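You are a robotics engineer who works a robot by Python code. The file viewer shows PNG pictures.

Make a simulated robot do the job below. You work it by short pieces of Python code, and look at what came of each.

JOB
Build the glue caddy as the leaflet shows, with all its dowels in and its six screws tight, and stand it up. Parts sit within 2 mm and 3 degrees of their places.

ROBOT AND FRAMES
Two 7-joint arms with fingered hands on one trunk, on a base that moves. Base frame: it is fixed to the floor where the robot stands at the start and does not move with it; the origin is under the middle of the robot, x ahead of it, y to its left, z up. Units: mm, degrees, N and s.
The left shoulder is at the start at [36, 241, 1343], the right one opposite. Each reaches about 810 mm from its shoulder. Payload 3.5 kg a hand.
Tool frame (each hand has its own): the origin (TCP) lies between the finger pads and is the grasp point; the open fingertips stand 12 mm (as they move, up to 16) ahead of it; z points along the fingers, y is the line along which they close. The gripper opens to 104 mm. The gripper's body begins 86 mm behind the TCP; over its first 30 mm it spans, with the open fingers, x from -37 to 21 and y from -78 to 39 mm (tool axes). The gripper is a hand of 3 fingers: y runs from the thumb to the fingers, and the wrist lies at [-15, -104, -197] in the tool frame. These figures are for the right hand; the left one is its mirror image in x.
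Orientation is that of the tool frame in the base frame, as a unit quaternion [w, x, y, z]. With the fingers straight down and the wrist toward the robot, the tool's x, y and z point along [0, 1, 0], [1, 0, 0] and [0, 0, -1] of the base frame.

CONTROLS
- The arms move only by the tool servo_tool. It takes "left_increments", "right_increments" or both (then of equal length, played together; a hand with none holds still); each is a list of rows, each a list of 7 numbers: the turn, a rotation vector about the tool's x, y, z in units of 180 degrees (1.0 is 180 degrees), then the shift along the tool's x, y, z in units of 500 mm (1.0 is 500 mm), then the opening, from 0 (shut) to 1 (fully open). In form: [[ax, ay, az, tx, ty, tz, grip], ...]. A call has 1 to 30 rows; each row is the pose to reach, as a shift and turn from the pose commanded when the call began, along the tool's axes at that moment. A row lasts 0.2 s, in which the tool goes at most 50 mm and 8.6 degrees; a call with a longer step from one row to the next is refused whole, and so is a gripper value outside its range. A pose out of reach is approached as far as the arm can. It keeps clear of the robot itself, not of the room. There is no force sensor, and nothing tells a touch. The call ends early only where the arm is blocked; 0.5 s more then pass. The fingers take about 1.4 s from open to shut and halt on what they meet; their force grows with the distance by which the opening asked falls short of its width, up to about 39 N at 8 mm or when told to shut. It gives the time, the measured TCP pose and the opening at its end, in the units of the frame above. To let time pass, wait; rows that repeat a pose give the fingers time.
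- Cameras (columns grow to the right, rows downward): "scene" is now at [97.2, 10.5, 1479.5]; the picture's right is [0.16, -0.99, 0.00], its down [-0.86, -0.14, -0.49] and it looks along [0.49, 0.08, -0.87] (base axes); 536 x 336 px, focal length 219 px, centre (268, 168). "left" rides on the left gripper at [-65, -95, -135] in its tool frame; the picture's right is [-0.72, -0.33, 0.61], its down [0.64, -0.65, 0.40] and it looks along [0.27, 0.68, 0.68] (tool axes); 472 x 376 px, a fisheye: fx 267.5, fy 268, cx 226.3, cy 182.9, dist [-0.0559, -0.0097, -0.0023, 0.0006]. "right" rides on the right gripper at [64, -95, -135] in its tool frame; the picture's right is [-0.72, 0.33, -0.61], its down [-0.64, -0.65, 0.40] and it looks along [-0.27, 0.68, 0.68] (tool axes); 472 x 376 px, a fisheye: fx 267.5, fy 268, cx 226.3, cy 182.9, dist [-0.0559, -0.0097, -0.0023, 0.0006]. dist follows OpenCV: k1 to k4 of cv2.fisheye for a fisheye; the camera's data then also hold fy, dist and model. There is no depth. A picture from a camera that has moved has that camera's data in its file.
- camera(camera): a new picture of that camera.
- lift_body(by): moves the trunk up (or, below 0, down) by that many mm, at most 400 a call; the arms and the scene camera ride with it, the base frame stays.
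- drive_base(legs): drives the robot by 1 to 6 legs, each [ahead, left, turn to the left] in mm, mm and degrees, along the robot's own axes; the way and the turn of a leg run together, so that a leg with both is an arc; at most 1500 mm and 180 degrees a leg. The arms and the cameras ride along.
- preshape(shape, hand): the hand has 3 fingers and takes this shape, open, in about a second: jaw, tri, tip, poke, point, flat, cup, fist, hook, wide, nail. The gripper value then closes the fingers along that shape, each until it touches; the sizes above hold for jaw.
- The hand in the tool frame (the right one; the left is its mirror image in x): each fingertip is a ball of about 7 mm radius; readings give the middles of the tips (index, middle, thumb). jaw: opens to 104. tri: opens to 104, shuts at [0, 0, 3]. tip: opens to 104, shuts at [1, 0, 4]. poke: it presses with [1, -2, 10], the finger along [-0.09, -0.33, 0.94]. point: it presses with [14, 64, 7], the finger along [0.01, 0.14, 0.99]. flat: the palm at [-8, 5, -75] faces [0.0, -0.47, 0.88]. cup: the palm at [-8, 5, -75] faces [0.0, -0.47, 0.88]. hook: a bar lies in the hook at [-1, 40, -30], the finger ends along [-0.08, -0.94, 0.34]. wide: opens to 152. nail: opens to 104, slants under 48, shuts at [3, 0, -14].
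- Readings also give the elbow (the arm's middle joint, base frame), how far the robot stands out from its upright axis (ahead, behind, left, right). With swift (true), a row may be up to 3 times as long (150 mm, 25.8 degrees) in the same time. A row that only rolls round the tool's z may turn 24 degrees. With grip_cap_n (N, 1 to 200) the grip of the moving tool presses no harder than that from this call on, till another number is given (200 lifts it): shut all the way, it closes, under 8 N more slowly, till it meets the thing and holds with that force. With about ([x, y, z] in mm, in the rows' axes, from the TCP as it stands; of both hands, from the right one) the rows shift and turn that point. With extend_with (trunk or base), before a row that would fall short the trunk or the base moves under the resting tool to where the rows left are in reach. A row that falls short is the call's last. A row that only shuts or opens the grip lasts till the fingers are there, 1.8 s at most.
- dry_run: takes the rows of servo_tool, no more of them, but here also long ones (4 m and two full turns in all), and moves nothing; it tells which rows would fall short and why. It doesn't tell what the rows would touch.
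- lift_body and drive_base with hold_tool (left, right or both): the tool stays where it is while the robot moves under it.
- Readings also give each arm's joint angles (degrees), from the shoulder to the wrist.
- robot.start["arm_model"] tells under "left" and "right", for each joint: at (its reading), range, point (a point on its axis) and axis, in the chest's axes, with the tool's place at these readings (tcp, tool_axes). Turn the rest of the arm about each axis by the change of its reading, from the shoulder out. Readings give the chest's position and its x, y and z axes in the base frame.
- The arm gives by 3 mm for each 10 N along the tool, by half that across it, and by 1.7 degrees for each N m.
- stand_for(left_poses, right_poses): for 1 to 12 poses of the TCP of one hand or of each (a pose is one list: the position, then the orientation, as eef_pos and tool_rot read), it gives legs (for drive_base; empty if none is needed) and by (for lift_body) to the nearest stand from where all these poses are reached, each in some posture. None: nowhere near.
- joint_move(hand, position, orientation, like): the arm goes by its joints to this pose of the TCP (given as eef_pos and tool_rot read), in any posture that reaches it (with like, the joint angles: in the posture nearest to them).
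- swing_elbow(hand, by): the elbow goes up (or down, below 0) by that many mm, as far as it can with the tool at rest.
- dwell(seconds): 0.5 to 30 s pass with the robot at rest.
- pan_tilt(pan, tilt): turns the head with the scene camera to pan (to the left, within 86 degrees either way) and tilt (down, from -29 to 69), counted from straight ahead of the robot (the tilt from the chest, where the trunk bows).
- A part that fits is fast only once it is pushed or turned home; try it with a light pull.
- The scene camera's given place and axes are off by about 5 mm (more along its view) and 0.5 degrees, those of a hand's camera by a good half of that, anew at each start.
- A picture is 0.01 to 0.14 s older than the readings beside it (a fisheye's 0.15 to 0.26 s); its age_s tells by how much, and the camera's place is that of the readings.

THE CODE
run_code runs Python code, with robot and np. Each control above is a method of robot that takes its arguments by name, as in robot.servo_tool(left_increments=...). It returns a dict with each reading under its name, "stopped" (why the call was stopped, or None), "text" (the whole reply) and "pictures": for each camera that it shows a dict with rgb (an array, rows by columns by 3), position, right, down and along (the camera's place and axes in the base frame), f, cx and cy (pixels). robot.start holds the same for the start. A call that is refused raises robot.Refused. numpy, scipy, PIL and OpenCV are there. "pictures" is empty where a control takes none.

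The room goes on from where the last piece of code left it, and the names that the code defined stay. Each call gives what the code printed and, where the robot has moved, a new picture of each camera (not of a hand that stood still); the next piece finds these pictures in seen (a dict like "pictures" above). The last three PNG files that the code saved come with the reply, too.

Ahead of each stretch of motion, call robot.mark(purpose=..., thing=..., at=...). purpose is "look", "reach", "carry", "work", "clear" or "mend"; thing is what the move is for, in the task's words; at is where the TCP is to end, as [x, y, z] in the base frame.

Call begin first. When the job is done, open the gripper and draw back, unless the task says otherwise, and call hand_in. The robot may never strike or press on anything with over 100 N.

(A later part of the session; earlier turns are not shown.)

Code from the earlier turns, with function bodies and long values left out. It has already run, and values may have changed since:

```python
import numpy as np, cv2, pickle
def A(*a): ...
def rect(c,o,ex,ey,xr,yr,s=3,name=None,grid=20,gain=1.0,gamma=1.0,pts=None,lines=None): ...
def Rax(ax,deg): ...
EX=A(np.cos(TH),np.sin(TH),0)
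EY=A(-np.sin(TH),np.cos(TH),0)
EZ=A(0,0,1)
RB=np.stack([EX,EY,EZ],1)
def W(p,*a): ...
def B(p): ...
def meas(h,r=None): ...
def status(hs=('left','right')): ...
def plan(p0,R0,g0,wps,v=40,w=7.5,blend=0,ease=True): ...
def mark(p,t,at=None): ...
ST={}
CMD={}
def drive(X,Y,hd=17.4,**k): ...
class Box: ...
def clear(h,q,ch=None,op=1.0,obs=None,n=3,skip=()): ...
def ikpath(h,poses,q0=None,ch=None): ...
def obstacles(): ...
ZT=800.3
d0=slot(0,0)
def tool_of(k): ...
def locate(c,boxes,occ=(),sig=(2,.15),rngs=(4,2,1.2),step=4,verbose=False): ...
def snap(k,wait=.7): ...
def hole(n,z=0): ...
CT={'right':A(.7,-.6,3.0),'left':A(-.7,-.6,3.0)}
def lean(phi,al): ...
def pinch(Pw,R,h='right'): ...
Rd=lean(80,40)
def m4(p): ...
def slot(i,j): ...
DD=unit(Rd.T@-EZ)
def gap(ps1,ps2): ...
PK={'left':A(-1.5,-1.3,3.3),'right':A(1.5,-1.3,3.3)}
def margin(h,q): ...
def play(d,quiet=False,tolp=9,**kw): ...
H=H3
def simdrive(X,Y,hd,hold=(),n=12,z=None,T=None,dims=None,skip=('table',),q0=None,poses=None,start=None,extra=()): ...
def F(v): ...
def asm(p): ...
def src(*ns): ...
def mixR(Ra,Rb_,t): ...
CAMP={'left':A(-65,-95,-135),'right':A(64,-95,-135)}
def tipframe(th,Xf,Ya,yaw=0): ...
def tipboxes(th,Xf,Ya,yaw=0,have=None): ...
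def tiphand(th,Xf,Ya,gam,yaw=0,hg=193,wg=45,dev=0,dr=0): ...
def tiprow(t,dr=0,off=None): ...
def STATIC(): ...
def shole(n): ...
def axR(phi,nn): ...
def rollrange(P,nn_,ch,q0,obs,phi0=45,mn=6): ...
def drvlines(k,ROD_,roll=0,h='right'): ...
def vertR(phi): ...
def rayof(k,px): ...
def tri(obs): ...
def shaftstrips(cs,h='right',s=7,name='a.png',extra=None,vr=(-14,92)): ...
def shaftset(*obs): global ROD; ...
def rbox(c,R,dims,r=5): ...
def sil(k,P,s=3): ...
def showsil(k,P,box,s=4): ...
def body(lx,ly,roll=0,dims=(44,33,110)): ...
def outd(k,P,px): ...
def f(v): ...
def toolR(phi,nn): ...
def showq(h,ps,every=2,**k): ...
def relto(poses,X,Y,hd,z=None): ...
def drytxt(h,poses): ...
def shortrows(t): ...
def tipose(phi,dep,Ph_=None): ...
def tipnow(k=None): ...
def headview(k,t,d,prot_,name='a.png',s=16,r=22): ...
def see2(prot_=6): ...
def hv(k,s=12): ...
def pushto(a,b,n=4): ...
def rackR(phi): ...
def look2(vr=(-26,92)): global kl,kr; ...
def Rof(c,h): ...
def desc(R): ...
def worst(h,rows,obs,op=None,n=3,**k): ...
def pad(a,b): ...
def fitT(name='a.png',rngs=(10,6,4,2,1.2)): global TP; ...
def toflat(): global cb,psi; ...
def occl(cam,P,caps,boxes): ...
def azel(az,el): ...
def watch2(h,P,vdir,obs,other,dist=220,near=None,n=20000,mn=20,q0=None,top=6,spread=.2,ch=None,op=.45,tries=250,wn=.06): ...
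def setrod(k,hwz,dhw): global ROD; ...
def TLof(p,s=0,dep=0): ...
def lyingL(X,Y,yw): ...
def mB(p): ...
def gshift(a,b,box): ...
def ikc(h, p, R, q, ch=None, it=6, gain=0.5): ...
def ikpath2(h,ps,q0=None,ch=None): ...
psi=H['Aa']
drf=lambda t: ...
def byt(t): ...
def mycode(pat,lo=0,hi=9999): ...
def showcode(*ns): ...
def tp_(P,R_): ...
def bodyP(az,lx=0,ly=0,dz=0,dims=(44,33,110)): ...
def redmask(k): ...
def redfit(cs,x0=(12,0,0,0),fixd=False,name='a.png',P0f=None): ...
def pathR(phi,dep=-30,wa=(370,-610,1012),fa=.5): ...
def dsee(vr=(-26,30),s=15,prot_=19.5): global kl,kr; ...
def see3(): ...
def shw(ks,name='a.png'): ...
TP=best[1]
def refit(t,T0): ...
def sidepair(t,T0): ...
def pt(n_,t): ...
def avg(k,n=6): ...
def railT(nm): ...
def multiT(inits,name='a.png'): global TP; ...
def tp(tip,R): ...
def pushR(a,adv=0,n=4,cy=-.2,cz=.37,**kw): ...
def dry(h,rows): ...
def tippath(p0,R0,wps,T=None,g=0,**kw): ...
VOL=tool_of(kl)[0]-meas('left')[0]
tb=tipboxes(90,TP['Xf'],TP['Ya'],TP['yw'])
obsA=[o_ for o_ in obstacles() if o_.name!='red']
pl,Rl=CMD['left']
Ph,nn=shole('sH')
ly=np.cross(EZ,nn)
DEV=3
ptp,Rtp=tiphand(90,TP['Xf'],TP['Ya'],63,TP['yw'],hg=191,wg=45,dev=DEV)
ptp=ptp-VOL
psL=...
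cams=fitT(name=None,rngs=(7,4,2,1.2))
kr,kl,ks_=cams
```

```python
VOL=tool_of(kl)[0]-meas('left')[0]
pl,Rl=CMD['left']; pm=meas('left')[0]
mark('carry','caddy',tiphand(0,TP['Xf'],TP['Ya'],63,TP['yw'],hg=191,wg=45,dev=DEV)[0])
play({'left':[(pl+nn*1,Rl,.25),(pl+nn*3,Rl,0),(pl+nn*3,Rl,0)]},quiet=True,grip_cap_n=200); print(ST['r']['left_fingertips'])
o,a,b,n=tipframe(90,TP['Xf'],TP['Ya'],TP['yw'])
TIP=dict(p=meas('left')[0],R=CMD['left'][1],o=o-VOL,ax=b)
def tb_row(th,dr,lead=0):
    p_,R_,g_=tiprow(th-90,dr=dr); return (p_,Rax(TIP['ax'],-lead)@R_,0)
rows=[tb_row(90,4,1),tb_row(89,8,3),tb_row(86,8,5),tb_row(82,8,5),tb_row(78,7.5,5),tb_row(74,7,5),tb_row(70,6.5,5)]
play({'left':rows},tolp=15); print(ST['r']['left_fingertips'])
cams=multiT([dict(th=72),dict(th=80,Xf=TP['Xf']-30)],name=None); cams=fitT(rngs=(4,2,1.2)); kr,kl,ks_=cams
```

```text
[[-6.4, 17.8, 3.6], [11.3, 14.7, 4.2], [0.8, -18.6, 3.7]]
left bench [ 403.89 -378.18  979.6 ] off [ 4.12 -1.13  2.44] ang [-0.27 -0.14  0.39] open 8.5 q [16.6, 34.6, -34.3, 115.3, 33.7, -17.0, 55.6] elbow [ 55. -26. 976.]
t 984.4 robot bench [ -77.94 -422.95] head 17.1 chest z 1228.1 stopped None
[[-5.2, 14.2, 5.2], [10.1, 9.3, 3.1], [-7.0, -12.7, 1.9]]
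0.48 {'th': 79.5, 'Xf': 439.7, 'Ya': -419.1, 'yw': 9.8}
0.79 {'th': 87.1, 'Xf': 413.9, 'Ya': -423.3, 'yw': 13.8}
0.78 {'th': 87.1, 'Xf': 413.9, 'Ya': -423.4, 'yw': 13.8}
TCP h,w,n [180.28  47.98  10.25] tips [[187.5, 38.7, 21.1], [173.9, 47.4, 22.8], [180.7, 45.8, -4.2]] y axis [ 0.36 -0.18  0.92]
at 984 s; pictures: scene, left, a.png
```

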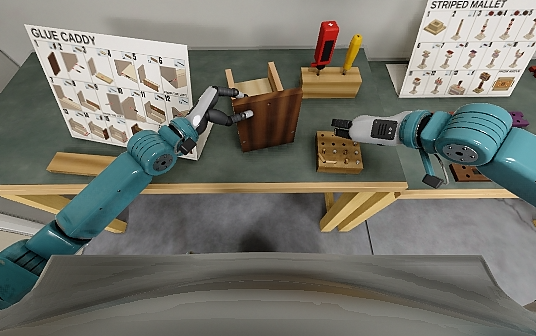

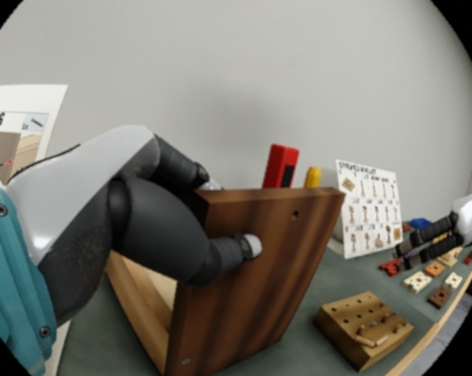

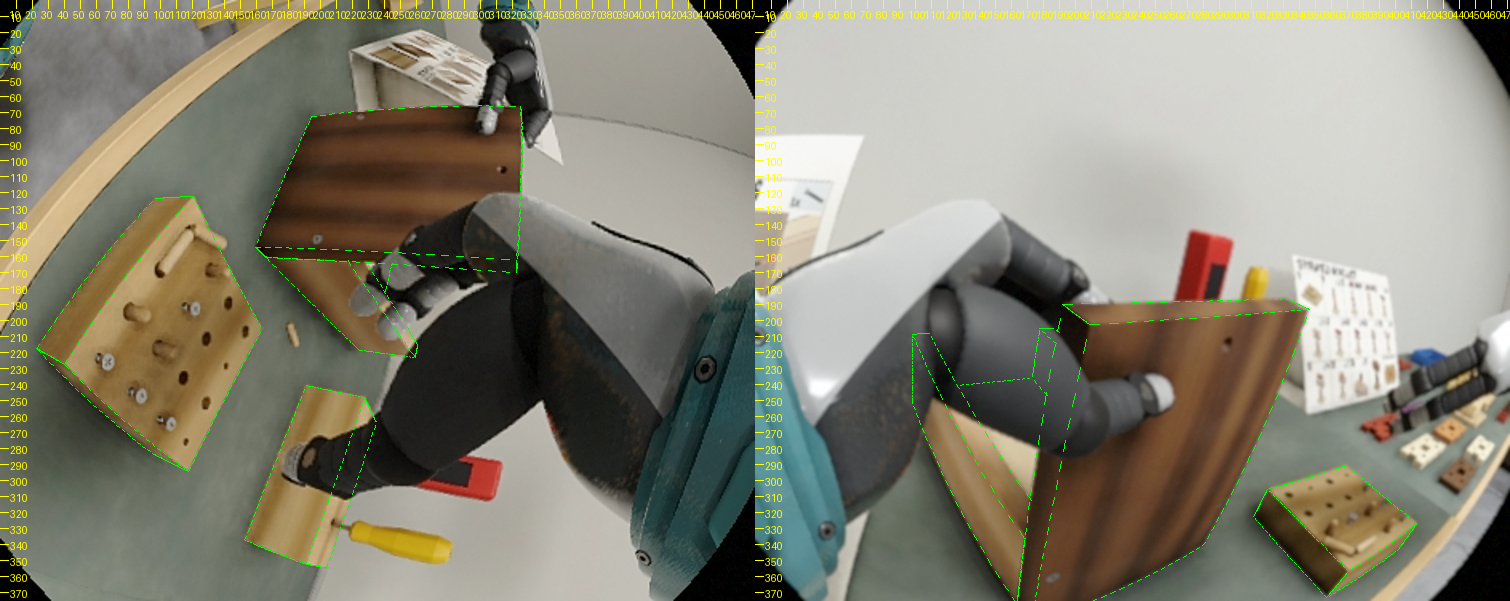

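```python
VOL=tool_of(kl)[0]-meas('left')[0]; VOR=tool_of(kr)[0]-meas('right')[0]; print(VOL,VOR,ST['r']['right_fingertips'])
def footR(yaw,tilt=52):
    e=Rax(EZ,yaw)@EX; y=np.cross(EZ,e); z=e*np.sin(np.radians(tilt))-EZ*np.cos(np.radians(tilt)); return np.stack([np.cross(y,z),y,z],1)
def foot(th,Xf,Ya,yw,gap_=0,w=10,zt=19,tilt=52,dyaw=4.5,g=.8):
    """right hand pushing the foot of the side with thumb and middle finger"""
    o,a,b,n=tipframe(th,Xf,Ya,yw); R=footR(yw+dyaw,tilt); th_=A([0,-50,2.5]); mid=A([-11,49,4.])
    c=(th_+mid)/2; h=(zt+4-(7+gap_)*(-n[2]))/a[2]
    return (o+a*h+b*w-n*(7+gap_)-R@c-VOR,R,g)
T0=(TP['th'],TP['Xf'],TP['Ya'],TP['yw']); T1=(68,462,-422,7)
pr,Rr=CMD['right']; f0=foot(*T0,gap_=22); f1=foot(*T0,gap_=8)
rowsR=plan(pr,Rr,.66,[(W(345,-520,895),mixR(Rr,f0[1],.6),.75),(f0[0]+EZ*12,f0[1],.8),f1],v=25,w=6,blend=15)
tb=tipboxes(*T0); obsA=[o_ for o_ in obstacles() if o_.name!='red']
print(len(rowsR),worst('right',rowsR,obsA+tb,n=6),dry('right',rowsR),gap([CMD['left']+(.1,)]*len(rowsR),rowsR),ikpath2('right',rowsR)[-1][0].round())
fe=foot(*T1); print(worst('right',rowsR+[fe],obsA,n=4),worst('right',[fe],tipboxes(*T1),n=5))
for tip_ in ([0,-50,2.5],[-11,49,4.],[6,49,3]):
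    o,a,b,n=tipframe(*T1); q_=fe[0]+VOR+fe[1]@A(tip_); print(np.stack([a,b,n]).dot(q_-o).round(1),q_[2]-ZT)
pe,Re=tiphand(*T1[:3],63,T1[3],hg=182,wg=48,dev=DEV); print(B(pe-VOL),B(CMD['left'][0]),gap([(pe-VOL,Re,.1)],[fe]))
```

```text
[-0.8   1.5   1.27] [ 0.3  -0.27 -0.01] [[5.4, 41.0, 3.9], [-11.4, 40.6, 3.9], [-0.8, -42.3, 3.0]]
13 (np.float64(0.1), 11, [(18, 'cam', 'block'), (19, 'thumb', 'table'), (20, 'thumb', 'side'), (22, 'fing', 'table'), (34, 'thumb', 'block'), (57, 'fing', 'side')]) ok (97, 8, 'thumb', 'fing') [ 39.  31. -69.  99.  43. -24. -67.]
(np.float64(0.1), 11, [(6, 'cam', 'block'), (19, 'thumb', 'table'), (22, 'fing', 'table'), (30, 'cam', 'table')]) (np.float64(0.0), 46, [(6, 'thumb', 'side'), (11, 'fing', 'side'), (14, 'palm', 'side'), (29, 'fing', 'railL')])
[ 24.1 -39.7  -8.5] 19.12768696165722
[31.2 59.7 -5.5] 26.872313038342668
[ 23.5  58.8 -20.7] 14.091791702354044
[ 396.39 -380.72  972.47] [ 399.77 -377.05  977.16] (73, 0, 'thumb', 'palm')
at 984 s; pictures: scene
```

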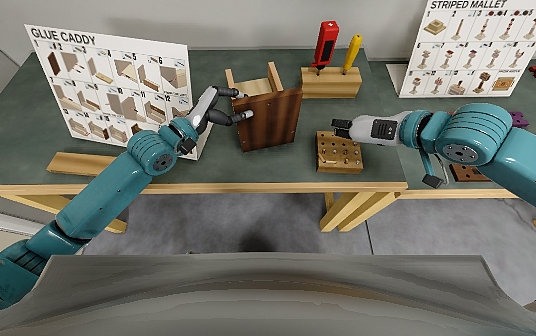

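```python
def foot(th,Xf,Ya,yw,gap_=0,w=24,zt=19,tilt=52,g=.7):
    """right hand pushing the foot of the side with thumb and middle finger"""
    o,a,b,n=tipframe(th,Xf,Ya,yw); th_=A([-.8,-44.4,3]); mid=A([-11.4,42.7,4.])
    dy=min(np.arange(0,10,.25),key=lambda d_:abs(n@footR(yw+d_,tilt)@(mid-th_))); R=footR(yw+dy,tilt)
    c=(th_+mid)/2; h=(zt+4-(7+gap_)*(-n[2]))/a[2]
    return (o+a*h+b*w-n*(7+gap_)-R@c-VOR,R,g)
f0=foot(*T0,gap_=22); f1=foot(*T0,gap_=5)
rowsR=plan(pr,Rr,.66,[(W(345,-515,900),mixR(Rr,f0[1],.6),.7),(f0[0]+EZ*12,f0[1],.7),f1],v=25,w=6,blend=15)
fe=foot(*T1); print(worst('right',rowsR,obsA+tb,n=4),worst('right',rowsR+[fe],obsA,n=3),worst('right',[fe],tipboxes(*T1),n=4),dry('right',rowsR+[fe]),gap([(pe-VOL,Re,.1)],[fe]))
mark('mend','caddy',fe[0])
play({'right':rowsR})
cams=fitT(rngs=(4,2,1.2)); kr,kl,ks_=cams
def tipsrel(h,k):
    o,a,b,n=tipframe(TP['th'],TP['Xf'],TP['Ya'],TP['yw']); p_,R_=tool_of(k); P=p_+A(ST['r'][h+'_fingertips'])@R_.T
    return ((P-o)@np.stack([a,b,n],1)).round(1).tolist(),(P[:,2]-ZT).round(1)
print(tipsrel('right',kr))
```

```text
(np.float64(0.1), 11, [(17, 'thumb', 'side'), (19, 'thumb', 'table'), (22, 'fing', 'table'), (24, 'cam', 'block')]) (np.float64(0.1), 11, [(14, 'cam', 'block'), (19, 'thumb', 'table'), (22, 'fing', 'table')]) (np.float64(0.1), 45, [(5, 'thumb', 'side'), (13, 'fing', 'side'), (14, 'palm', 'side'), (31, 'fing', 'railL')]) ok (66, 0, 'thumb', 'palm')
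right bench [ 387.49 -405.43  819.7 ] off [-1.25 -1.24 -0.96] ang [-0.   -0.31 -0.06] open 72.8 q [35.9, 27.6, -65.7, 98.2, 43.4, -26.5, -71.1] elbow [ 129. -782.  990.]
t 987.5 robot bench [ -77.91 -422.85] head 17.1 chest z 1228.1 stopped None
0.68 {'th': 87.5, 'Xf': 411.1, 'Ya': -424.0, 'yw': 12.0}
TCP h,w,n [180.48  47.98   9.85] tips [[188.7, 38.4, 21.7], [174.1, 47.9, 22.4], [179.6, 46.2, -4.0]] y axis [ 0.36 -0.15  0.92]
([[14.6, 66.7, -23.1], [27.7, 67.8, -12.4], [19.0, -19.7, -10.1]], array([13.6, 27.1, 18.5]))
at 988 s; pictures: scene, right, a.png
```

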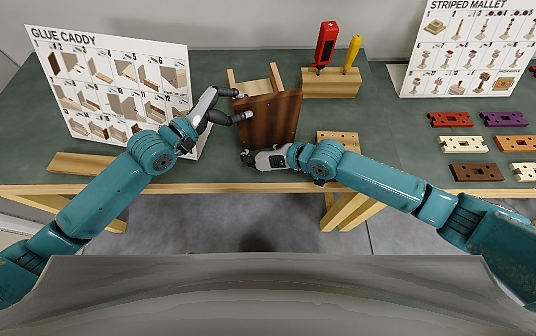

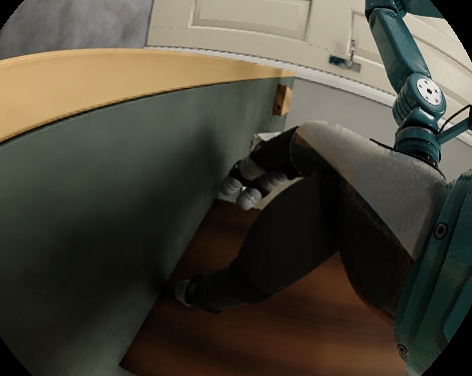

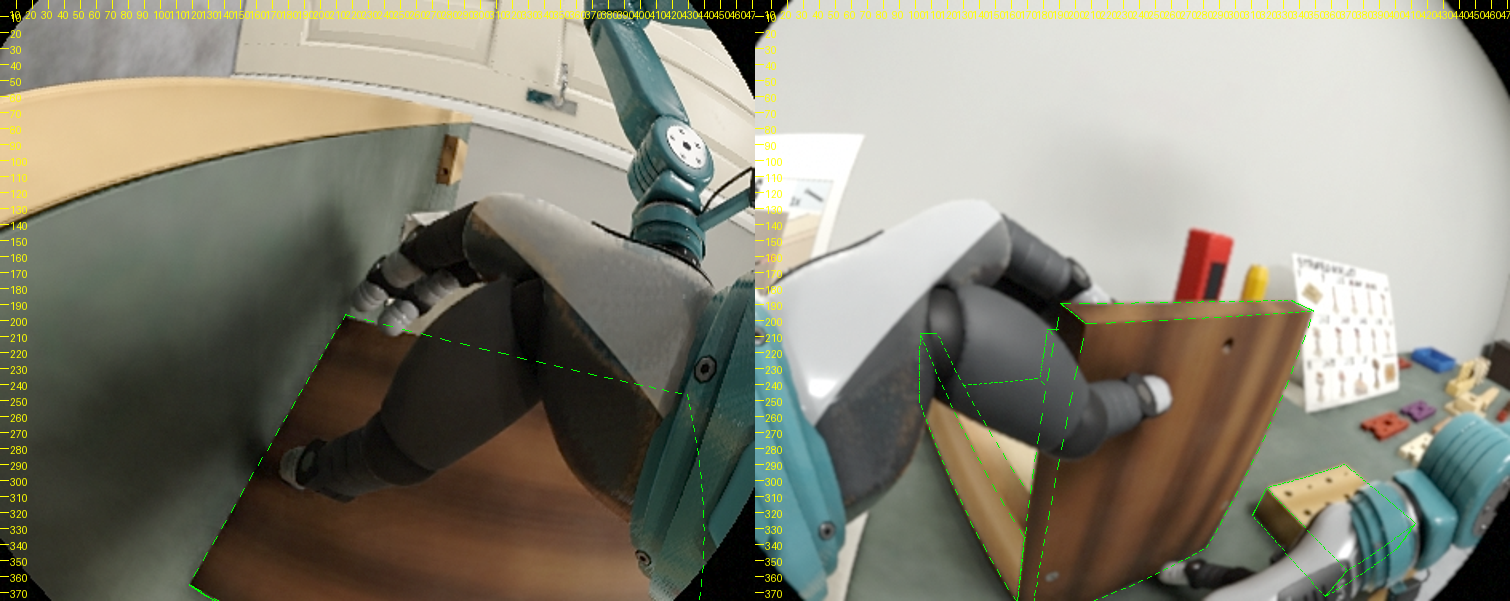

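```python
T0=A([TP['th'],412.5,-423.5,12.8]); T1=A([68,464,-422,7])
pl,Rl=CMD['left']; VOL=tool_of(kl)[0]-meas('left')[0]
rowsR=[];rowsL=[]
pe,Re=tiphand(*T1[:3],63,T1[3],hg=182,wg=48,dev=DEV)
for f_ in (0,.08,.2,.35,.5,.65,.8,.92,1):
    T_=T0+(T1-T0)*f_; rowsR.append(foot(*T_))
    p_,_=tiphand(*T_[:3],63,T_[3],hg=181.5,wg=48,dev=DEV); p_=p_-VOL
    if f_==0: d0=pl-p_; print(d0)
    rowsL.append((p_+d0*(1-f_)**2,mixR(Rl,Re,f_),0))
print(dry('left',rowsL),dry('right',rowsR),gap(rowsL,rowsR))
play({'left':rowsL,'right':rowsR}); print(ST['r']['left_fingertips'])
cams=multiT([dict(th=69,Xf=461,Ya=-422,yw=7)],name=None); cams=fitT(rngs=(4,2,1.2)); kr,kl,ks_=cams; print(tipsrel('right',kr))
```

```text
[-2.45 -2.43 -4.99]
ok ok (67, 8, 'thumb', 'palm')
left bench [ 399.85 -380.38  974.8 ] off [1.14 0.28 2.76] ang [-0.22 -0.21  0.58] open 9.4 q [13.8, 30.9, -31.4, 116.6, 30.7, -21.8, 57.2] elbow [ 44. -41. 968.]
right bench [ 430.61 -400.6   816.7 ] off [-7.02  0.01 -3.96] ang [-0.13  0.76  0.4 ] open 73.3 q [38.5, 22.1, -63.3, 89.2, 44.6, -27.0, -71.2] elbow [ 143. -756.  989.]
t 989.8 robot bench [ -77.91 -422.85] head 17.1 chest z 1231.0 stopped None
[[-9.0, 13.2, 3.4], [9.3, 11.4, 4.1], [1.2, -14.1, 2.7]]
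0.61 {'th': 72.0, 'Xf': 453.5, 'Ya': -421.4, 'yw': 7.7}
0.61 {'th': 72.0, 'Xf': 453.3, 'Ya': -421.6, 'yw': 7.7}
TCP h,w,n [182.67  46.96   9.65] tips [[189.9, 39.2, 22.1], [173.2, 46.9, 21.6], [179.6, 45.8, -4.4]] y axis [ 0.06 -0.05  1.  ]
([[17.5, 67.4, -20.4], [27.2, 70.0, -6.5], [18.2, -17.7, -8.9]], array([10.3, 23.9, 14.5]))
at 990 s; pictures: scene, right, left, a.png
```

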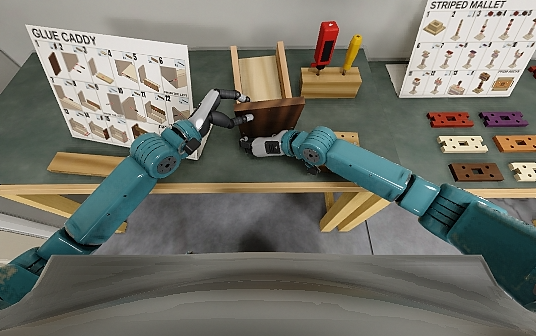

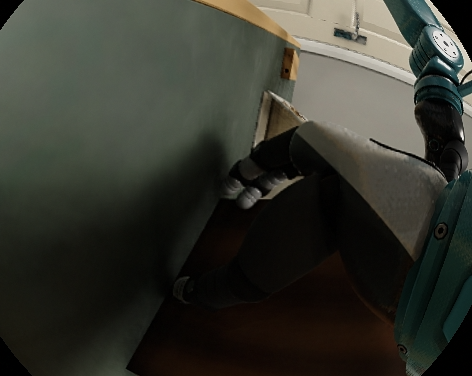

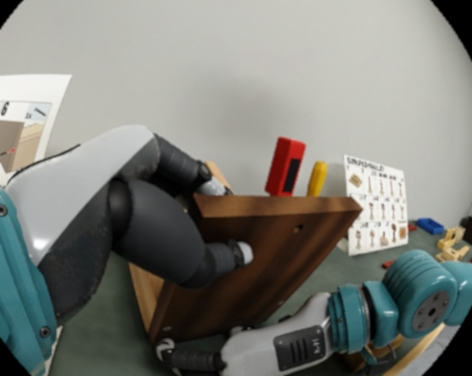

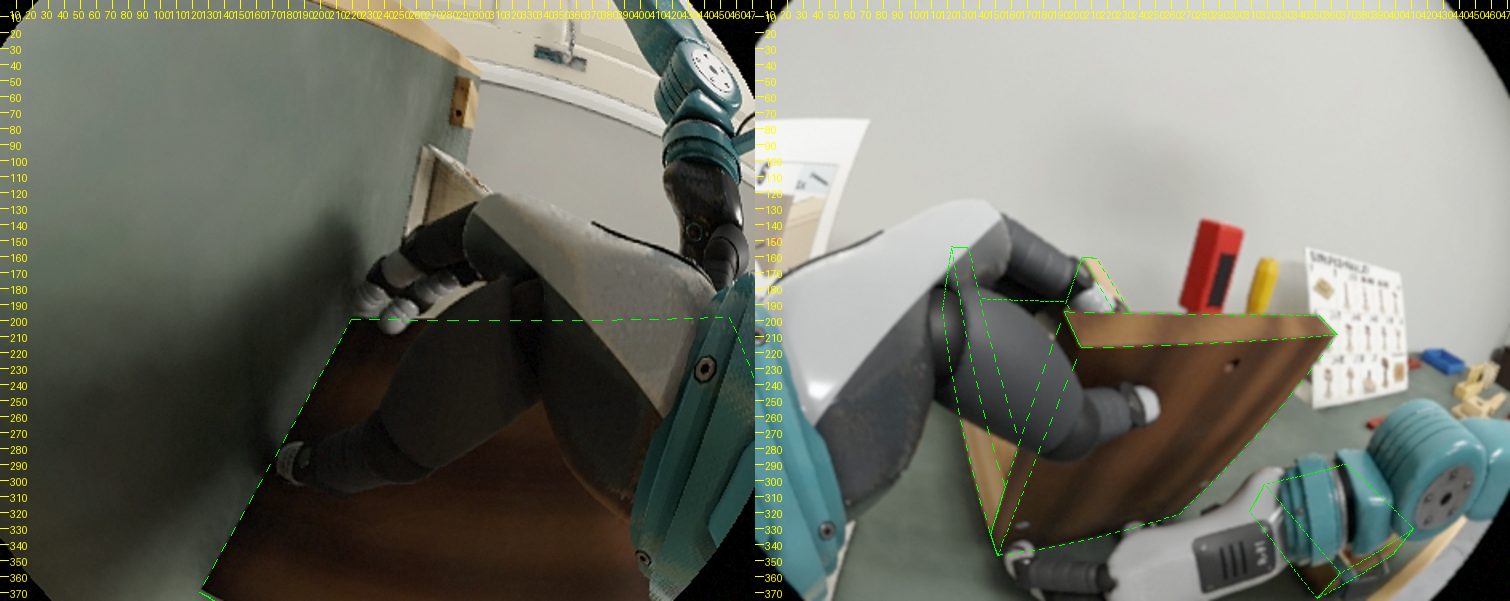

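```python
VOL=tool_of(kl)[0]-meas('left')[0]; pr,Rr=CMD['right']
def tpL(th,Xf,dr=0,hg=182.5,Ya=None,yw=None):
    p,R=tiphand(th,Xf,TP['Ya'] if Ya is None else Ya,63,TP['yw'] if yw is None else yw,hg=hg,wg=47,dev=DEV,dr=dr); return (p-VOL,R,0)
e_=Rax(EZ,TP['yw'])@EX
pa=pinch(slot(1,2)+EZ*75,Rd)-VOR
rowsR=[(pr+e_*1+EZ*1,Rr,.7),(pr+e_*2+EZ*2,Rr,.7),(pr+e_*2+EZ*2,Rr,.7)]+plan(pr+e_*2+EZ*2,Rr,.7,[(pr-e_*55+EZ*8,Rr,.7),(W(320,-480,880),mixR(Rr,Rd,.6),.7),(W(335,-570,915),Rd,.7),(pa,Rd,.7)],v=25,w=6,blend=15)
ths=[69,66,64]+[64,64,63,62,61,60,58,56,54,52,50][:len(rowsR)-3]; ths+= [50]*(len(rowsR)-len(ths))
rowsL=[tpL(t_,np.interp(t_,[64,72],[459,454]),dr=np.interp(t_,[30,50,64,72],[0,2.5,3,2])) for t_ in ths]
print(len(rowsR),ths)
wv=[]
for t_,r_ in zip(ths,rowsR):
    q=ikc('right',r_[0],r_[1]) if False else None
rr=ikpath('right',rowsR)
for t_,r_ in zip(ths,rr): wv.append(clear('right',r_[0],None,.7,tipboxes(t_,459,TP['Ya'],TP['yw']),n=1)[0][:2])
print(wv); print(worst('right',rowsR,obsA,n=3),worst('left',rowsL,obsA,op=.15),gap(rowsL,rowsR),dry('left',rowsL),dry('right',rowsR))
```

```text
19 [69, 66, 64, 64, 64, 63, 62, 61, 60, 58, 56, 54, 52, 50, 50, 50, 50, 50, 50]
[(1, 'thumb'), (-3, 'thumb'), (-5, 'thumb'), (5, 'thumb'), (25, 'thumb'), (42, 'thumb'), (50, 'palm'), (54, 'palm'), (57, 'palm'), (56, 'fing'), (48, 'fing'), (34, 'fing'), (20, 'fing'), (5, 'fing'), (-2, 'fing'), (8, 'fing'), (27, 'fing'), (40, 'fing'), (46, 'fing')]
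(np.float64(0.1), 9, [(14, 'cam', 'block'), (20, 'thumb', 'table'), (23, 'fing', 'table')]) (np.float64(0.2), 26, [(84, 'palm', 'leaf'), (88, 'fing', 'leaf'), (118, 'palm', 'table')]) (59, 2, 'thumb', 'palm') ok ok
at 990 s; pictures: scene
```

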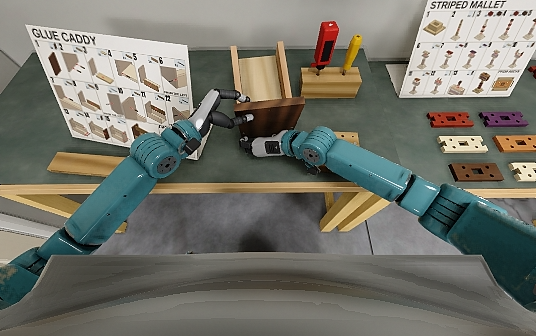

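```python
rowsR=[(pr+e_*1+EZ*1,Rr,.7),(pr+e_*1.5+EZ*2,Rr,.7),(pr+e_*1+EZ*2,Rr,.7)]+plan(pr+e_*1+EZ*2,Rr,.7,[(pr-e_*55+EZ*8,Rr,.6),(W(315,-480,875),mixR(Rr,Rd,.6),.3),(W(330,-580,905),Rd,.3),(pa,Rd,.3)],v=25,w=6,blend=15)
ths=list(np.interp(range(len(rowsR)),[0,2,11,len(rowsR)-1],[69,65,62,50]))
rowsL=[tpL(t_,np.interp(t_,[64,72],[459,454]),dr=np.interp(t_,[30,50,64,72],[0,2.5,3,2])) for t_ in ths]
rr=ikpath('right',rowsR); wv=[clear('right',r_[0],None,p_[2],tipboxes(t_,459,TP['Ya'],TP['yw']),n=1)[0][0] for t_,r_,p_ in zip(ths,rr,rowsR)]
w_=worst('right',rowsR,obsA,n=3); print(wv,w_,dry('left',rowsL),dry('right',rowsR))
assert min(wv[4:])>12 and w_[2][0][0]>8
mark('carry','caddy',tpL(0,459)[0])
play({'left':rowsL,'right':rowsR}); print(ST['r']['left_fingertips'])
cams=multiT([dict(th=51,Xf=457),dict(th=58,Xf=435)],name=None); cams=fitT(rngs=(4,2,1.2)); kr,kl,ks_=cams
```

```text
[1, -2, -3, 7, 27, 45, 57, 64, 71, 77, 77, 71, 60, 49, 39, 37, 45, 54, 58] (np.float64(0.1), 9, [(14, 'cam', 'block'), (20, 'thumb', 'table'), (23, 'fing', 'table')]) ok ok
left bench [ 343.27 -385.7   943.7 ] off [-0.22  0.36  0.78] ang [-0.13 -0.29  0.19] open 9.0 q [-0.6, 29.8, -32.2, 115.9, 17.9, 1.5, 45.9] elbow [-26. -46. 956.]
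right bench [ 363.71 -638.17  913.8 ] off [-1.84  0.37  0.44] ang [-0.19  0.09  0.21] open 28.9 q [13.6, 56.5, -27.8, 129.4, 44.8, -46.2, -44.3] elbow [  25. -910. 1052.]
t 994.1 robot bench [ -77.91 -422.85] head 17.1 chest z 1230.3 stopped None
[[-7.5, 12.7, 4.4], [7.7, 12.1, 3.7], [1.3, -14.1, 1.8]]
0.75 {'th': 49.6, 'Xf': 457.4, 'Ya': -418.3, 'yw': 6.5}
0.53 {'th': 52.7, 'Xf': 448.3, 'Ya': -422.5, 'yw': 7.4}
0.75 {'th': 49.6, 'Xf': 457.5, 'Ya': -418.2, 'yw': 6.5}
TCP h,w,n [182.35  46.59  10.71] tips [[186.6, 38.9, 23.3], [173.5, 46.6, 22.6], [180.7, 46.0, -3.5]] y axis [-0.03 -0.03  1.  ]
at 994 s; pictures: scene, right, left, a.png
```

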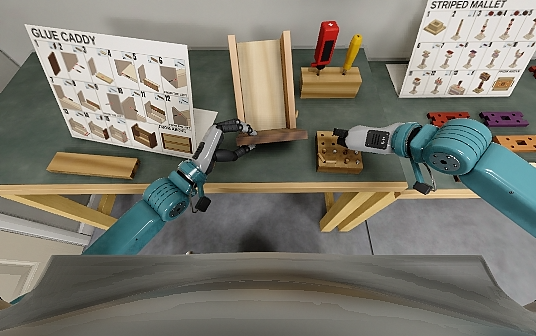

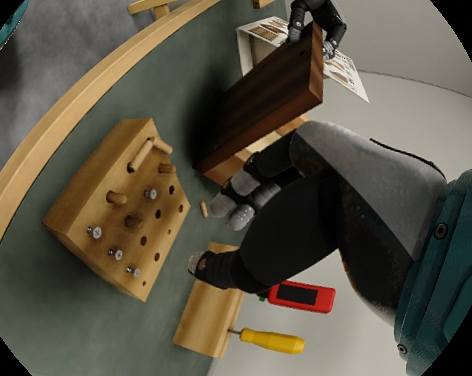

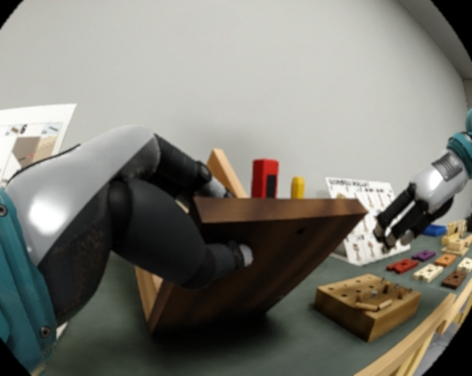

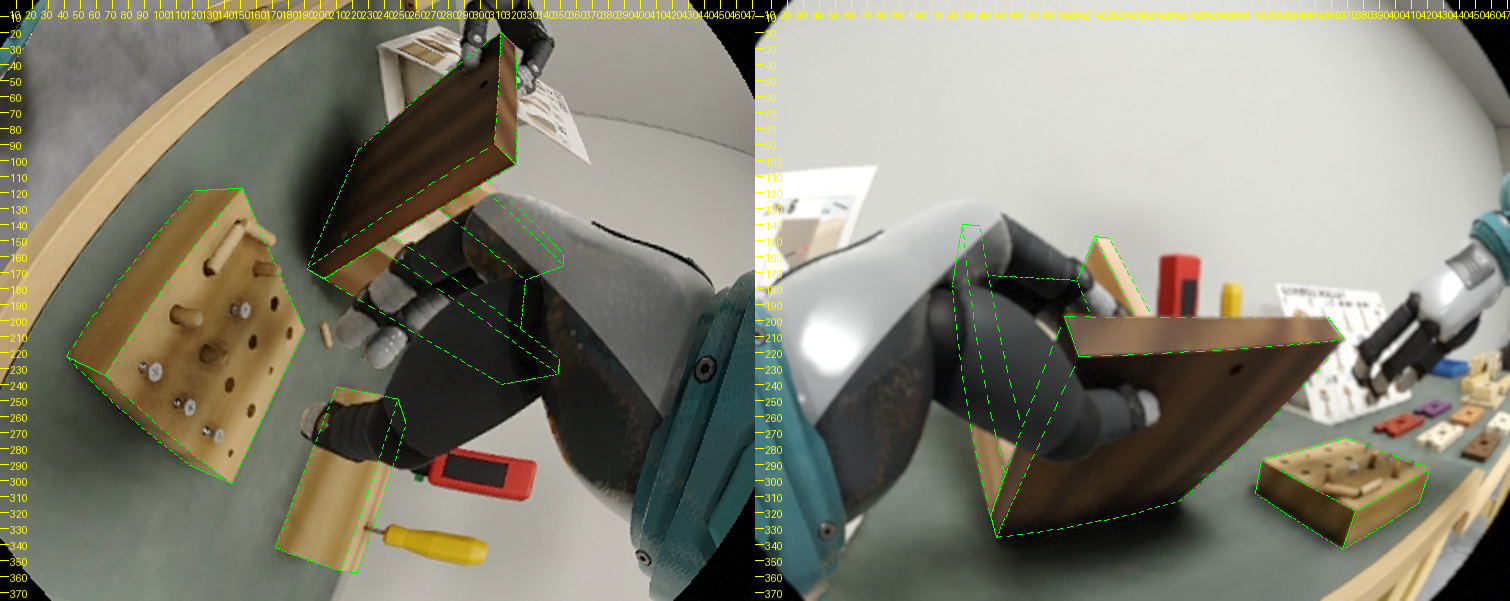

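```python
VOL=tool_of(kl)[0]-meas('left')[0]; print(VOL)
sched=[(47,457.5,2),(43,457.5,1.5),(38,457.5,1),(33,457,0),(28,456.5,0),(23,455,0),(18,453.5,0),(13,452,0),(9,451,0),(6,451,0)]
rows=[tpL(t_,x_,dr=d_) for t_,x_,d_ in sched]; tail=[tpL(2,451),tpL(-.7,451)]
print(worst('left',rows+tail,obsA,op=.15),dry('left',rows+tail))
play({'left':rows}); cams=multiT([dict(th=6,Xf=453)],name=None); cams=fitT(rngs=(4,2,1.2)); kr,kl,ks_=cams
p_,R_=tool_of(kl); print([B(p_+R_@A(t_)).round(1) for t_ in ST['r']['left_fingertips']])
```

```text
[-0.72  1.2   2.42]
(np.float64(0.0), 30, [(26, 'thumb', 'table'), (36, 'palm', 'table'), (39, 'fing', 'table')]) ok
left bench [ 265.44 -391.28  823.9 ] off [ 0.45 -0.53 -2.3 ] ang [-0.04 -0.41  0.21] open 8.3 q [2.9, 17.6, -40.5, 64.9, -3.2, 72.3, 21.7] elbow [ -14. -110.  934.]
t 996.6 robot bench [ -78.01 -422.82] head 17.1 chest z 1230.2 stopped None
0.68 {'th': 4.3, 'Xf': 451.0, 'Ya': -417.7, 'yw': 6.1}
0.69 {'th': 4.3, 'Xf': 450.9, 'Ya': -417.7, 'yw': 6.2}
TCP h,w,n [183.27  47.09  11.31] tips [[187.3, 39.7, 22.0], [172.1, 47.5, 21.5], [181.8, 46.5, -3.7]] y axis [-0.05 -0.05  1.  ]
[array([ 262.6, -398.2,  836.3]), array([ 276.8, -388.7,  834.7]), array([ 265.4, -390.9,  810.2])]
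at 997 s; pictures: scene, left, a.png
```

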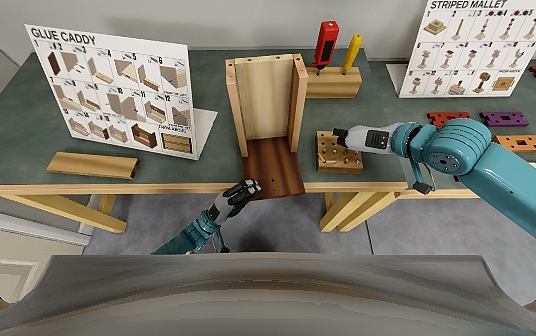

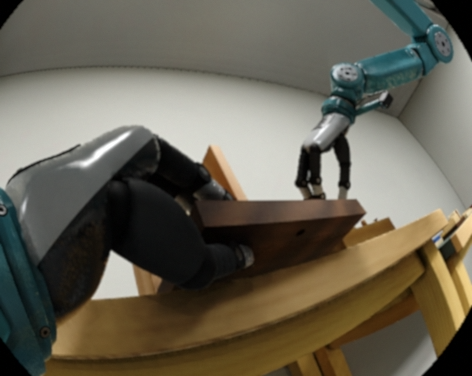

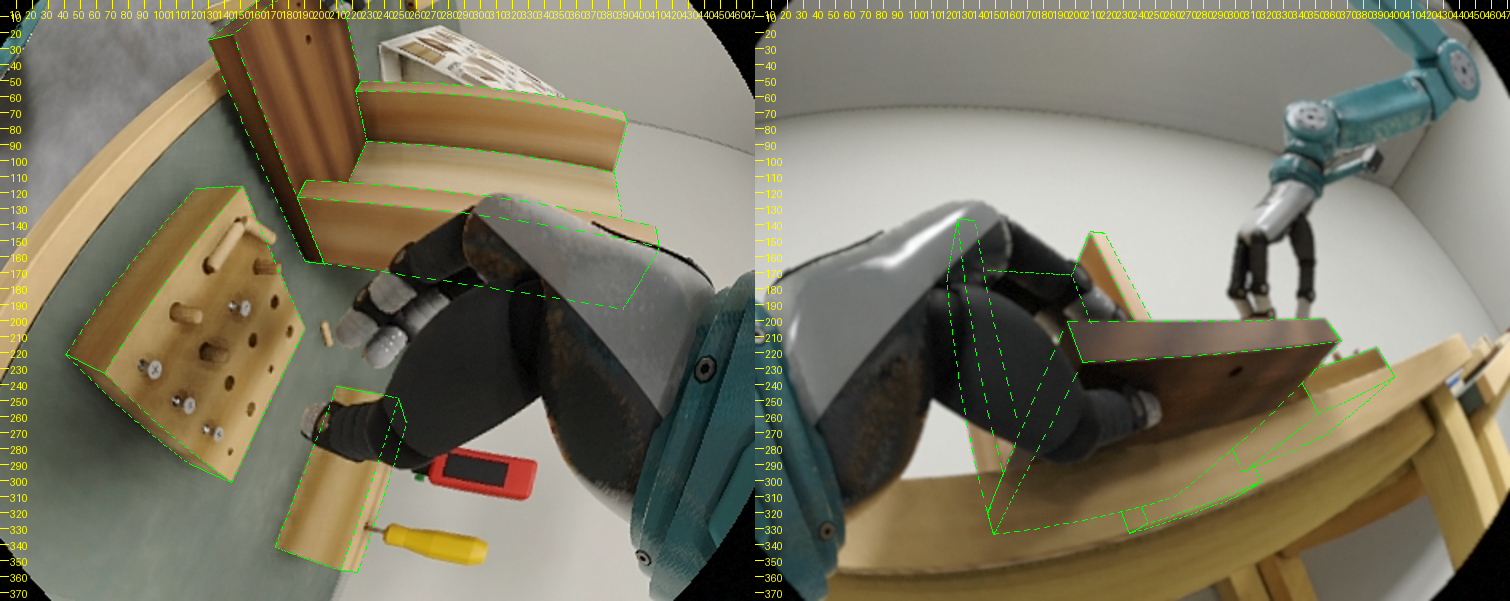

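```python
VOL=tool_of(kl)[0]-meas('left')[0]; print(VOL)
r0=tpL(0,451,hg=183.3); p1,R1=r0[0]+EZ*1.5,r0[1]; e_=Rax(EZ,TP['yw'])@EX
rows=[tpL(2.6,451,hg=183.3),(p1,R1,0),(p1+e_*2,R1,0)]
play({'left':rows},quiet=True); print(B(meas('left')[0]+VOL),ST['r']['left_fingertips'])
play({'left':[(p1+e_*2,R1,.3),(p1-e_*5,R1,.32),(p1-e_*11,R1,.32)]},quiet=True)
cams=multiT([dict(th=0,Xf=453)],name=None); cams=fitT(name=None,rngs=(4,2,1.2)); kr,kl,ks_=cams
p_,R_=tool_of(kl); print([B(p_+R_@A(t_)).round(1) for t_ in ST['r']['left_fingertips']])
```

```text
[-0.71  0.67  1.45]
[ 264.4  -388.89  813.35] [[-7.2, 10.8, 4.1], [9.9, 10.7, 4.1], [0.2, -14.7, 2.7]]
0.69 {'th': -0.1, 'Xf': 449.9, 'Ya': -417.1, 'yw': 5.9}
0.68 {'th': -0.1, 'Xf': 449.8, 'Ya': -417.1, 'yw': 5.9}
TCP h,w,n [192.93  46.95   7.63] tips [[196.1, 40.1, 31.0], [181.0, 47.0, 31.0], [193.3, 46.4, -18.0]] y axis [-0.03 -0.05  1.  ]
[array([ 250.6, -397.3,  830.8]), array([ 264.9, -388.9,  830.9]), array([ 252.9, -390.7,  781.8])]
at 999 s; pictures: scene, left
```

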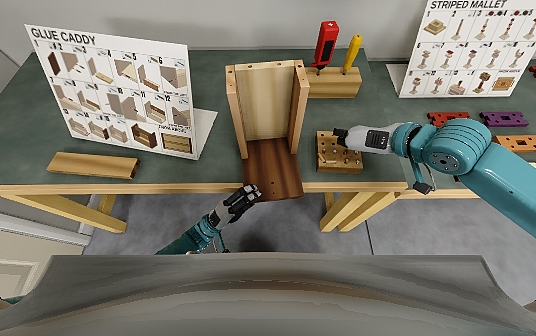

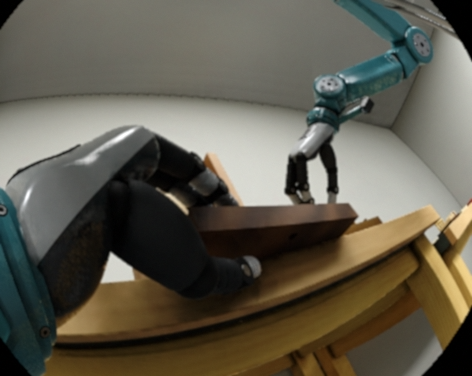

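```python
pl,Rl=CMD['left']
mark('carry','caddy',pl+e_*13)
play({'left':[(pl+EZ*3,Rl,0),(pl+EZ*3,Rl,0),(pl+EZ*3,Rl,0),(pl+EZ*3,Rl,0)]},quiet=True,grip_cap_n=25); print(ST['r']['left_fingertips'])
play({'left':[(pl+EZ*3+e_*x_,Rax(EZ,x_*.1)@Rl,0) for x_ in (3,8,13,16)]},quiet=True)
cams=multiT([dict(th=0,Xf=462)],name=None); cams=fitT(name=None,rngs=(4,2,1.2)); kr,kl,ks_=cams
p_,R_=tool_of(kl); print([B(p_+R_@A(t_)).round(1) for t_ in ST['r']['left_fingertips']])
toflat(); print(B(hole('hd')),psi)
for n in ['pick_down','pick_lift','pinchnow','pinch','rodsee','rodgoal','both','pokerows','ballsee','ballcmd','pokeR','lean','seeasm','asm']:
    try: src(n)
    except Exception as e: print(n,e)
print(PK,DD,CT)
```

```text
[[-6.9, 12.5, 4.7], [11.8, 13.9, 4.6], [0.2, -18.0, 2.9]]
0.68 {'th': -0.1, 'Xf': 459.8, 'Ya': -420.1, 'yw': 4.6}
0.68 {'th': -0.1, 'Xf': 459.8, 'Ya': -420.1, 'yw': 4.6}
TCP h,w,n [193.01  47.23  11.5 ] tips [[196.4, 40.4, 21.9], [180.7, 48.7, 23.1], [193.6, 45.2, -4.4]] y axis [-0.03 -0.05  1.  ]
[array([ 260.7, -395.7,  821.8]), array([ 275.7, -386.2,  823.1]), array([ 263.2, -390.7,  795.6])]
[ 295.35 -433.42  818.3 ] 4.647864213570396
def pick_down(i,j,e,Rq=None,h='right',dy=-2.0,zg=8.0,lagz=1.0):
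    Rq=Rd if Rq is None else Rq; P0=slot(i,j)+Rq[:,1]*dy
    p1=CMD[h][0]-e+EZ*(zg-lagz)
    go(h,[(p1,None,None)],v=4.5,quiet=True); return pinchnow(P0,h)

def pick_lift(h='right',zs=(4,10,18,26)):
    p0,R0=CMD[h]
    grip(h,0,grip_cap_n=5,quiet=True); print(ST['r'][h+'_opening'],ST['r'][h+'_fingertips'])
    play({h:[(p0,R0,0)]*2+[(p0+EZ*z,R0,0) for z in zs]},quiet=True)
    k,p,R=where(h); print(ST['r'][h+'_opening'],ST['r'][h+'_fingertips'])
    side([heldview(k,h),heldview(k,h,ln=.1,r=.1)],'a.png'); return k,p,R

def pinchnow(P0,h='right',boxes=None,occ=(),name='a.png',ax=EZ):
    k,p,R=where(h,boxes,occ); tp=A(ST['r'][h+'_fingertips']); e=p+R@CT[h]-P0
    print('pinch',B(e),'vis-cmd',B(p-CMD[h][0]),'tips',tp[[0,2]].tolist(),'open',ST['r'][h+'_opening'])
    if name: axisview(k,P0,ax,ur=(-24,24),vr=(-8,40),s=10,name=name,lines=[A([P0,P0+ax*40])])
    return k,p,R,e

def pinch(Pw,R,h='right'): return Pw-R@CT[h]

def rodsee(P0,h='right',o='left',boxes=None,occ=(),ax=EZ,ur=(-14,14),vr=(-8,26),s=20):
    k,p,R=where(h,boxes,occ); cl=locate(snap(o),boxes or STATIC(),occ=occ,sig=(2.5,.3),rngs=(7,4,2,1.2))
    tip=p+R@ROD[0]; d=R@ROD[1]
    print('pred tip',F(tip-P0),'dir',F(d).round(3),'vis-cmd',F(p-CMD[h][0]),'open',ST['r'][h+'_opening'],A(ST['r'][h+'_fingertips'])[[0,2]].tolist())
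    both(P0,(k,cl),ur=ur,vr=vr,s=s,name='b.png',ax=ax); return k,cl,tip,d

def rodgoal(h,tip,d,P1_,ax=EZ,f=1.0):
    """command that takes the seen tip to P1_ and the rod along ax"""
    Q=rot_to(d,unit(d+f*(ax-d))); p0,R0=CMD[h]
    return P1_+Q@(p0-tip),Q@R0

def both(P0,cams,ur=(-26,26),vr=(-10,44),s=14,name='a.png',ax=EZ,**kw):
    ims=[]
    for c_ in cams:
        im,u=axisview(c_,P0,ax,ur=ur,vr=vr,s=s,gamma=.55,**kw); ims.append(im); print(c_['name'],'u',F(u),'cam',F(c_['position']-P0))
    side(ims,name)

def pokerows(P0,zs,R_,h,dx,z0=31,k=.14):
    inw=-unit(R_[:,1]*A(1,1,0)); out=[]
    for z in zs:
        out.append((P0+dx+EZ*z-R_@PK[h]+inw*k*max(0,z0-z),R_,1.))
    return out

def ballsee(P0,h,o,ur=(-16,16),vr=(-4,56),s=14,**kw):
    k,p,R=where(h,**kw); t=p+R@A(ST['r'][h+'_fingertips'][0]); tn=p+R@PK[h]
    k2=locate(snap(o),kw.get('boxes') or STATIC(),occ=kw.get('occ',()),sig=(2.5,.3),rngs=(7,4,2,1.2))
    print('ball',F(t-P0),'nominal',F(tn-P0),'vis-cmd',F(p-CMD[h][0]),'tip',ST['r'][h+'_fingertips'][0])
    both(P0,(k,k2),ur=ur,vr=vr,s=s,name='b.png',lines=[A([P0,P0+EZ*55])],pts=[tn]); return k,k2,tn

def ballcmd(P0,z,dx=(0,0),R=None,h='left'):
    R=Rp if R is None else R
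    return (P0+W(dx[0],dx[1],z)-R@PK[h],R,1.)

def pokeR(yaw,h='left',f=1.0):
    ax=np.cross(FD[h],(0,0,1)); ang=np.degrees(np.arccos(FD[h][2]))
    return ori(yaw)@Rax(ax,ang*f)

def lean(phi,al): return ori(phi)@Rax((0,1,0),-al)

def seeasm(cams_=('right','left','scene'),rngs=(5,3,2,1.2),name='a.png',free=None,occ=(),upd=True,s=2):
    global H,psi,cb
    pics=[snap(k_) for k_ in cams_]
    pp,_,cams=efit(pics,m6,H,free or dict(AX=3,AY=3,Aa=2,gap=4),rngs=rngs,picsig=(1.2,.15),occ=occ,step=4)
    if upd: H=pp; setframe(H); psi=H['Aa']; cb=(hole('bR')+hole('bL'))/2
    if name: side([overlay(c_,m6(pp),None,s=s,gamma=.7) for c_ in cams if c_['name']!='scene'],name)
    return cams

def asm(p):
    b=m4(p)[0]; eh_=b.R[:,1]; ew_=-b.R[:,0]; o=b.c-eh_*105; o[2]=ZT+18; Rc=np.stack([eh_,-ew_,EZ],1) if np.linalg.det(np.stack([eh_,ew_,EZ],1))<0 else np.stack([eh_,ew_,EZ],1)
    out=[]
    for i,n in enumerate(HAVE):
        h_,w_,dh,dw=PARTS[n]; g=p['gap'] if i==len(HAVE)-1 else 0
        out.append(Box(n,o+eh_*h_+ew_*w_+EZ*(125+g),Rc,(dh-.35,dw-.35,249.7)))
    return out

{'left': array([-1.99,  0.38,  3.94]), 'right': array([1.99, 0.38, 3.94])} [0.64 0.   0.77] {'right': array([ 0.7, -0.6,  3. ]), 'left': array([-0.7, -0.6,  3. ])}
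at 1002 s; pictures: scene, left
```

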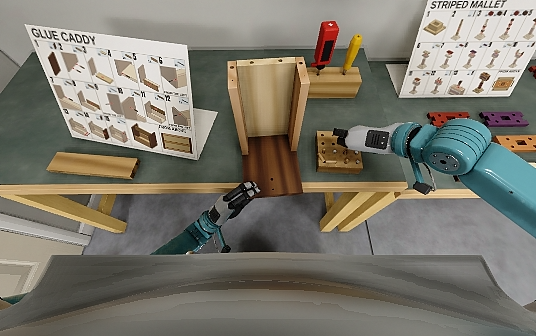

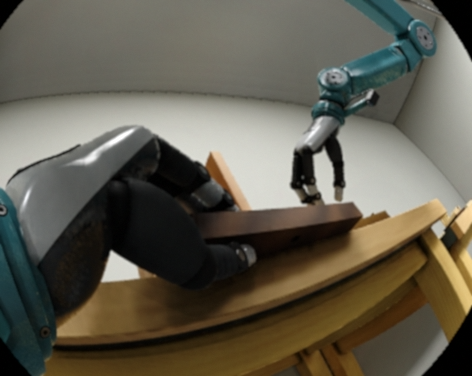

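```python
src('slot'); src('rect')
blk=[b_ for b_ in STATIC() if b_.name=='block']; print([b_.name for b_ in STATIC()])
kr=avg(locate(snap('right'),STATIC(),sig=(2.5,.3),rngs=(7,4,2,1.2)))
cB=W(383,-625.8,835.7)
rect(kr,cB,-EY,EX,(-70,70),(-70,70),7,grid=10,gamma=.8,name='a.png',pts=[slot(i,j) for i in range(4) for j in range(4)])
P0=hole('hd'); obsF=[o_ for o_ in obstacles() if o_.name not in('red',)]+asm(H)+[m4(H)[0]]
obsH=obsF+[Box('handlebar',W(350,80,809),Rax(EZ,-5.6)@RB,(60,250,18))]
Ri=lean(80,40); rr=ikpath2('right',plan(*CMD['right'],0,[(pinch(P0+EZ*26,Ri),Ri,0)])); qRi=rr[-1][0]; print(qRi.round(),margin('right',qRi),F(pinch(P0+EZ*26,Ri)+Ri@CAMP['right']-P0),clear('right',qRi,None,.1,obsF,n=2))
resw=watch2('left',P0+EZ*6,azel(128,22),obsH,qRi,near=CMD['left'],dist=200)
```

```text
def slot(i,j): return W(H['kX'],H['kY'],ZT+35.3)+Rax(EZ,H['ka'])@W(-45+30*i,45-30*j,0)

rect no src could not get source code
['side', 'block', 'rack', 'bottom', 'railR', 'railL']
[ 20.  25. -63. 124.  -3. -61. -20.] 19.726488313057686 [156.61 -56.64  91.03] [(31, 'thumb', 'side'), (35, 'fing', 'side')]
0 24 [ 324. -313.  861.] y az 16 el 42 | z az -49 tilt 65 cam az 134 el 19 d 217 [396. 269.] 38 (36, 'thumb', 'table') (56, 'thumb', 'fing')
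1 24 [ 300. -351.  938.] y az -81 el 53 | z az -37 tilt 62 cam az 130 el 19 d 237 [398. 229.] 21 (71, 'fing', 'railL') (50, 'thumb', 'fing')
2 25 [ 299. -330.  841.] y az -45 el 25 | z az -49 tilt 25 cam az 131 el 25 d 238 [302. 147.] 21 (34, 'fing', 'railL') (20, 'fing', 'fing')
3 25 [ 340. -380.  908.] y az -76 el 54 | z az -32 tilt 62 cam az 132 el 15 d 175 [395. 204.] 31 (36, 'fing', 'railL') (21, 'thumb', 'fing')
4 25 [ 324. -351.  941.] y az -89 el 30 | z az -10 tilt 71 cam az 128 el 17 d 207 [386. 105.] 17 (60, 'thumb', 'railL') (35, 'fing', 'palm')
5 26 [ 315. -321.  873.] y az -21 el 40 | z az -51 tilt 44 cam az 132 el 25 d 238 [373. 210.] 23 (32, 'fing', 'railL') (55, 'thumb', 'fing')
at 1002 s; pictures: a.png
```

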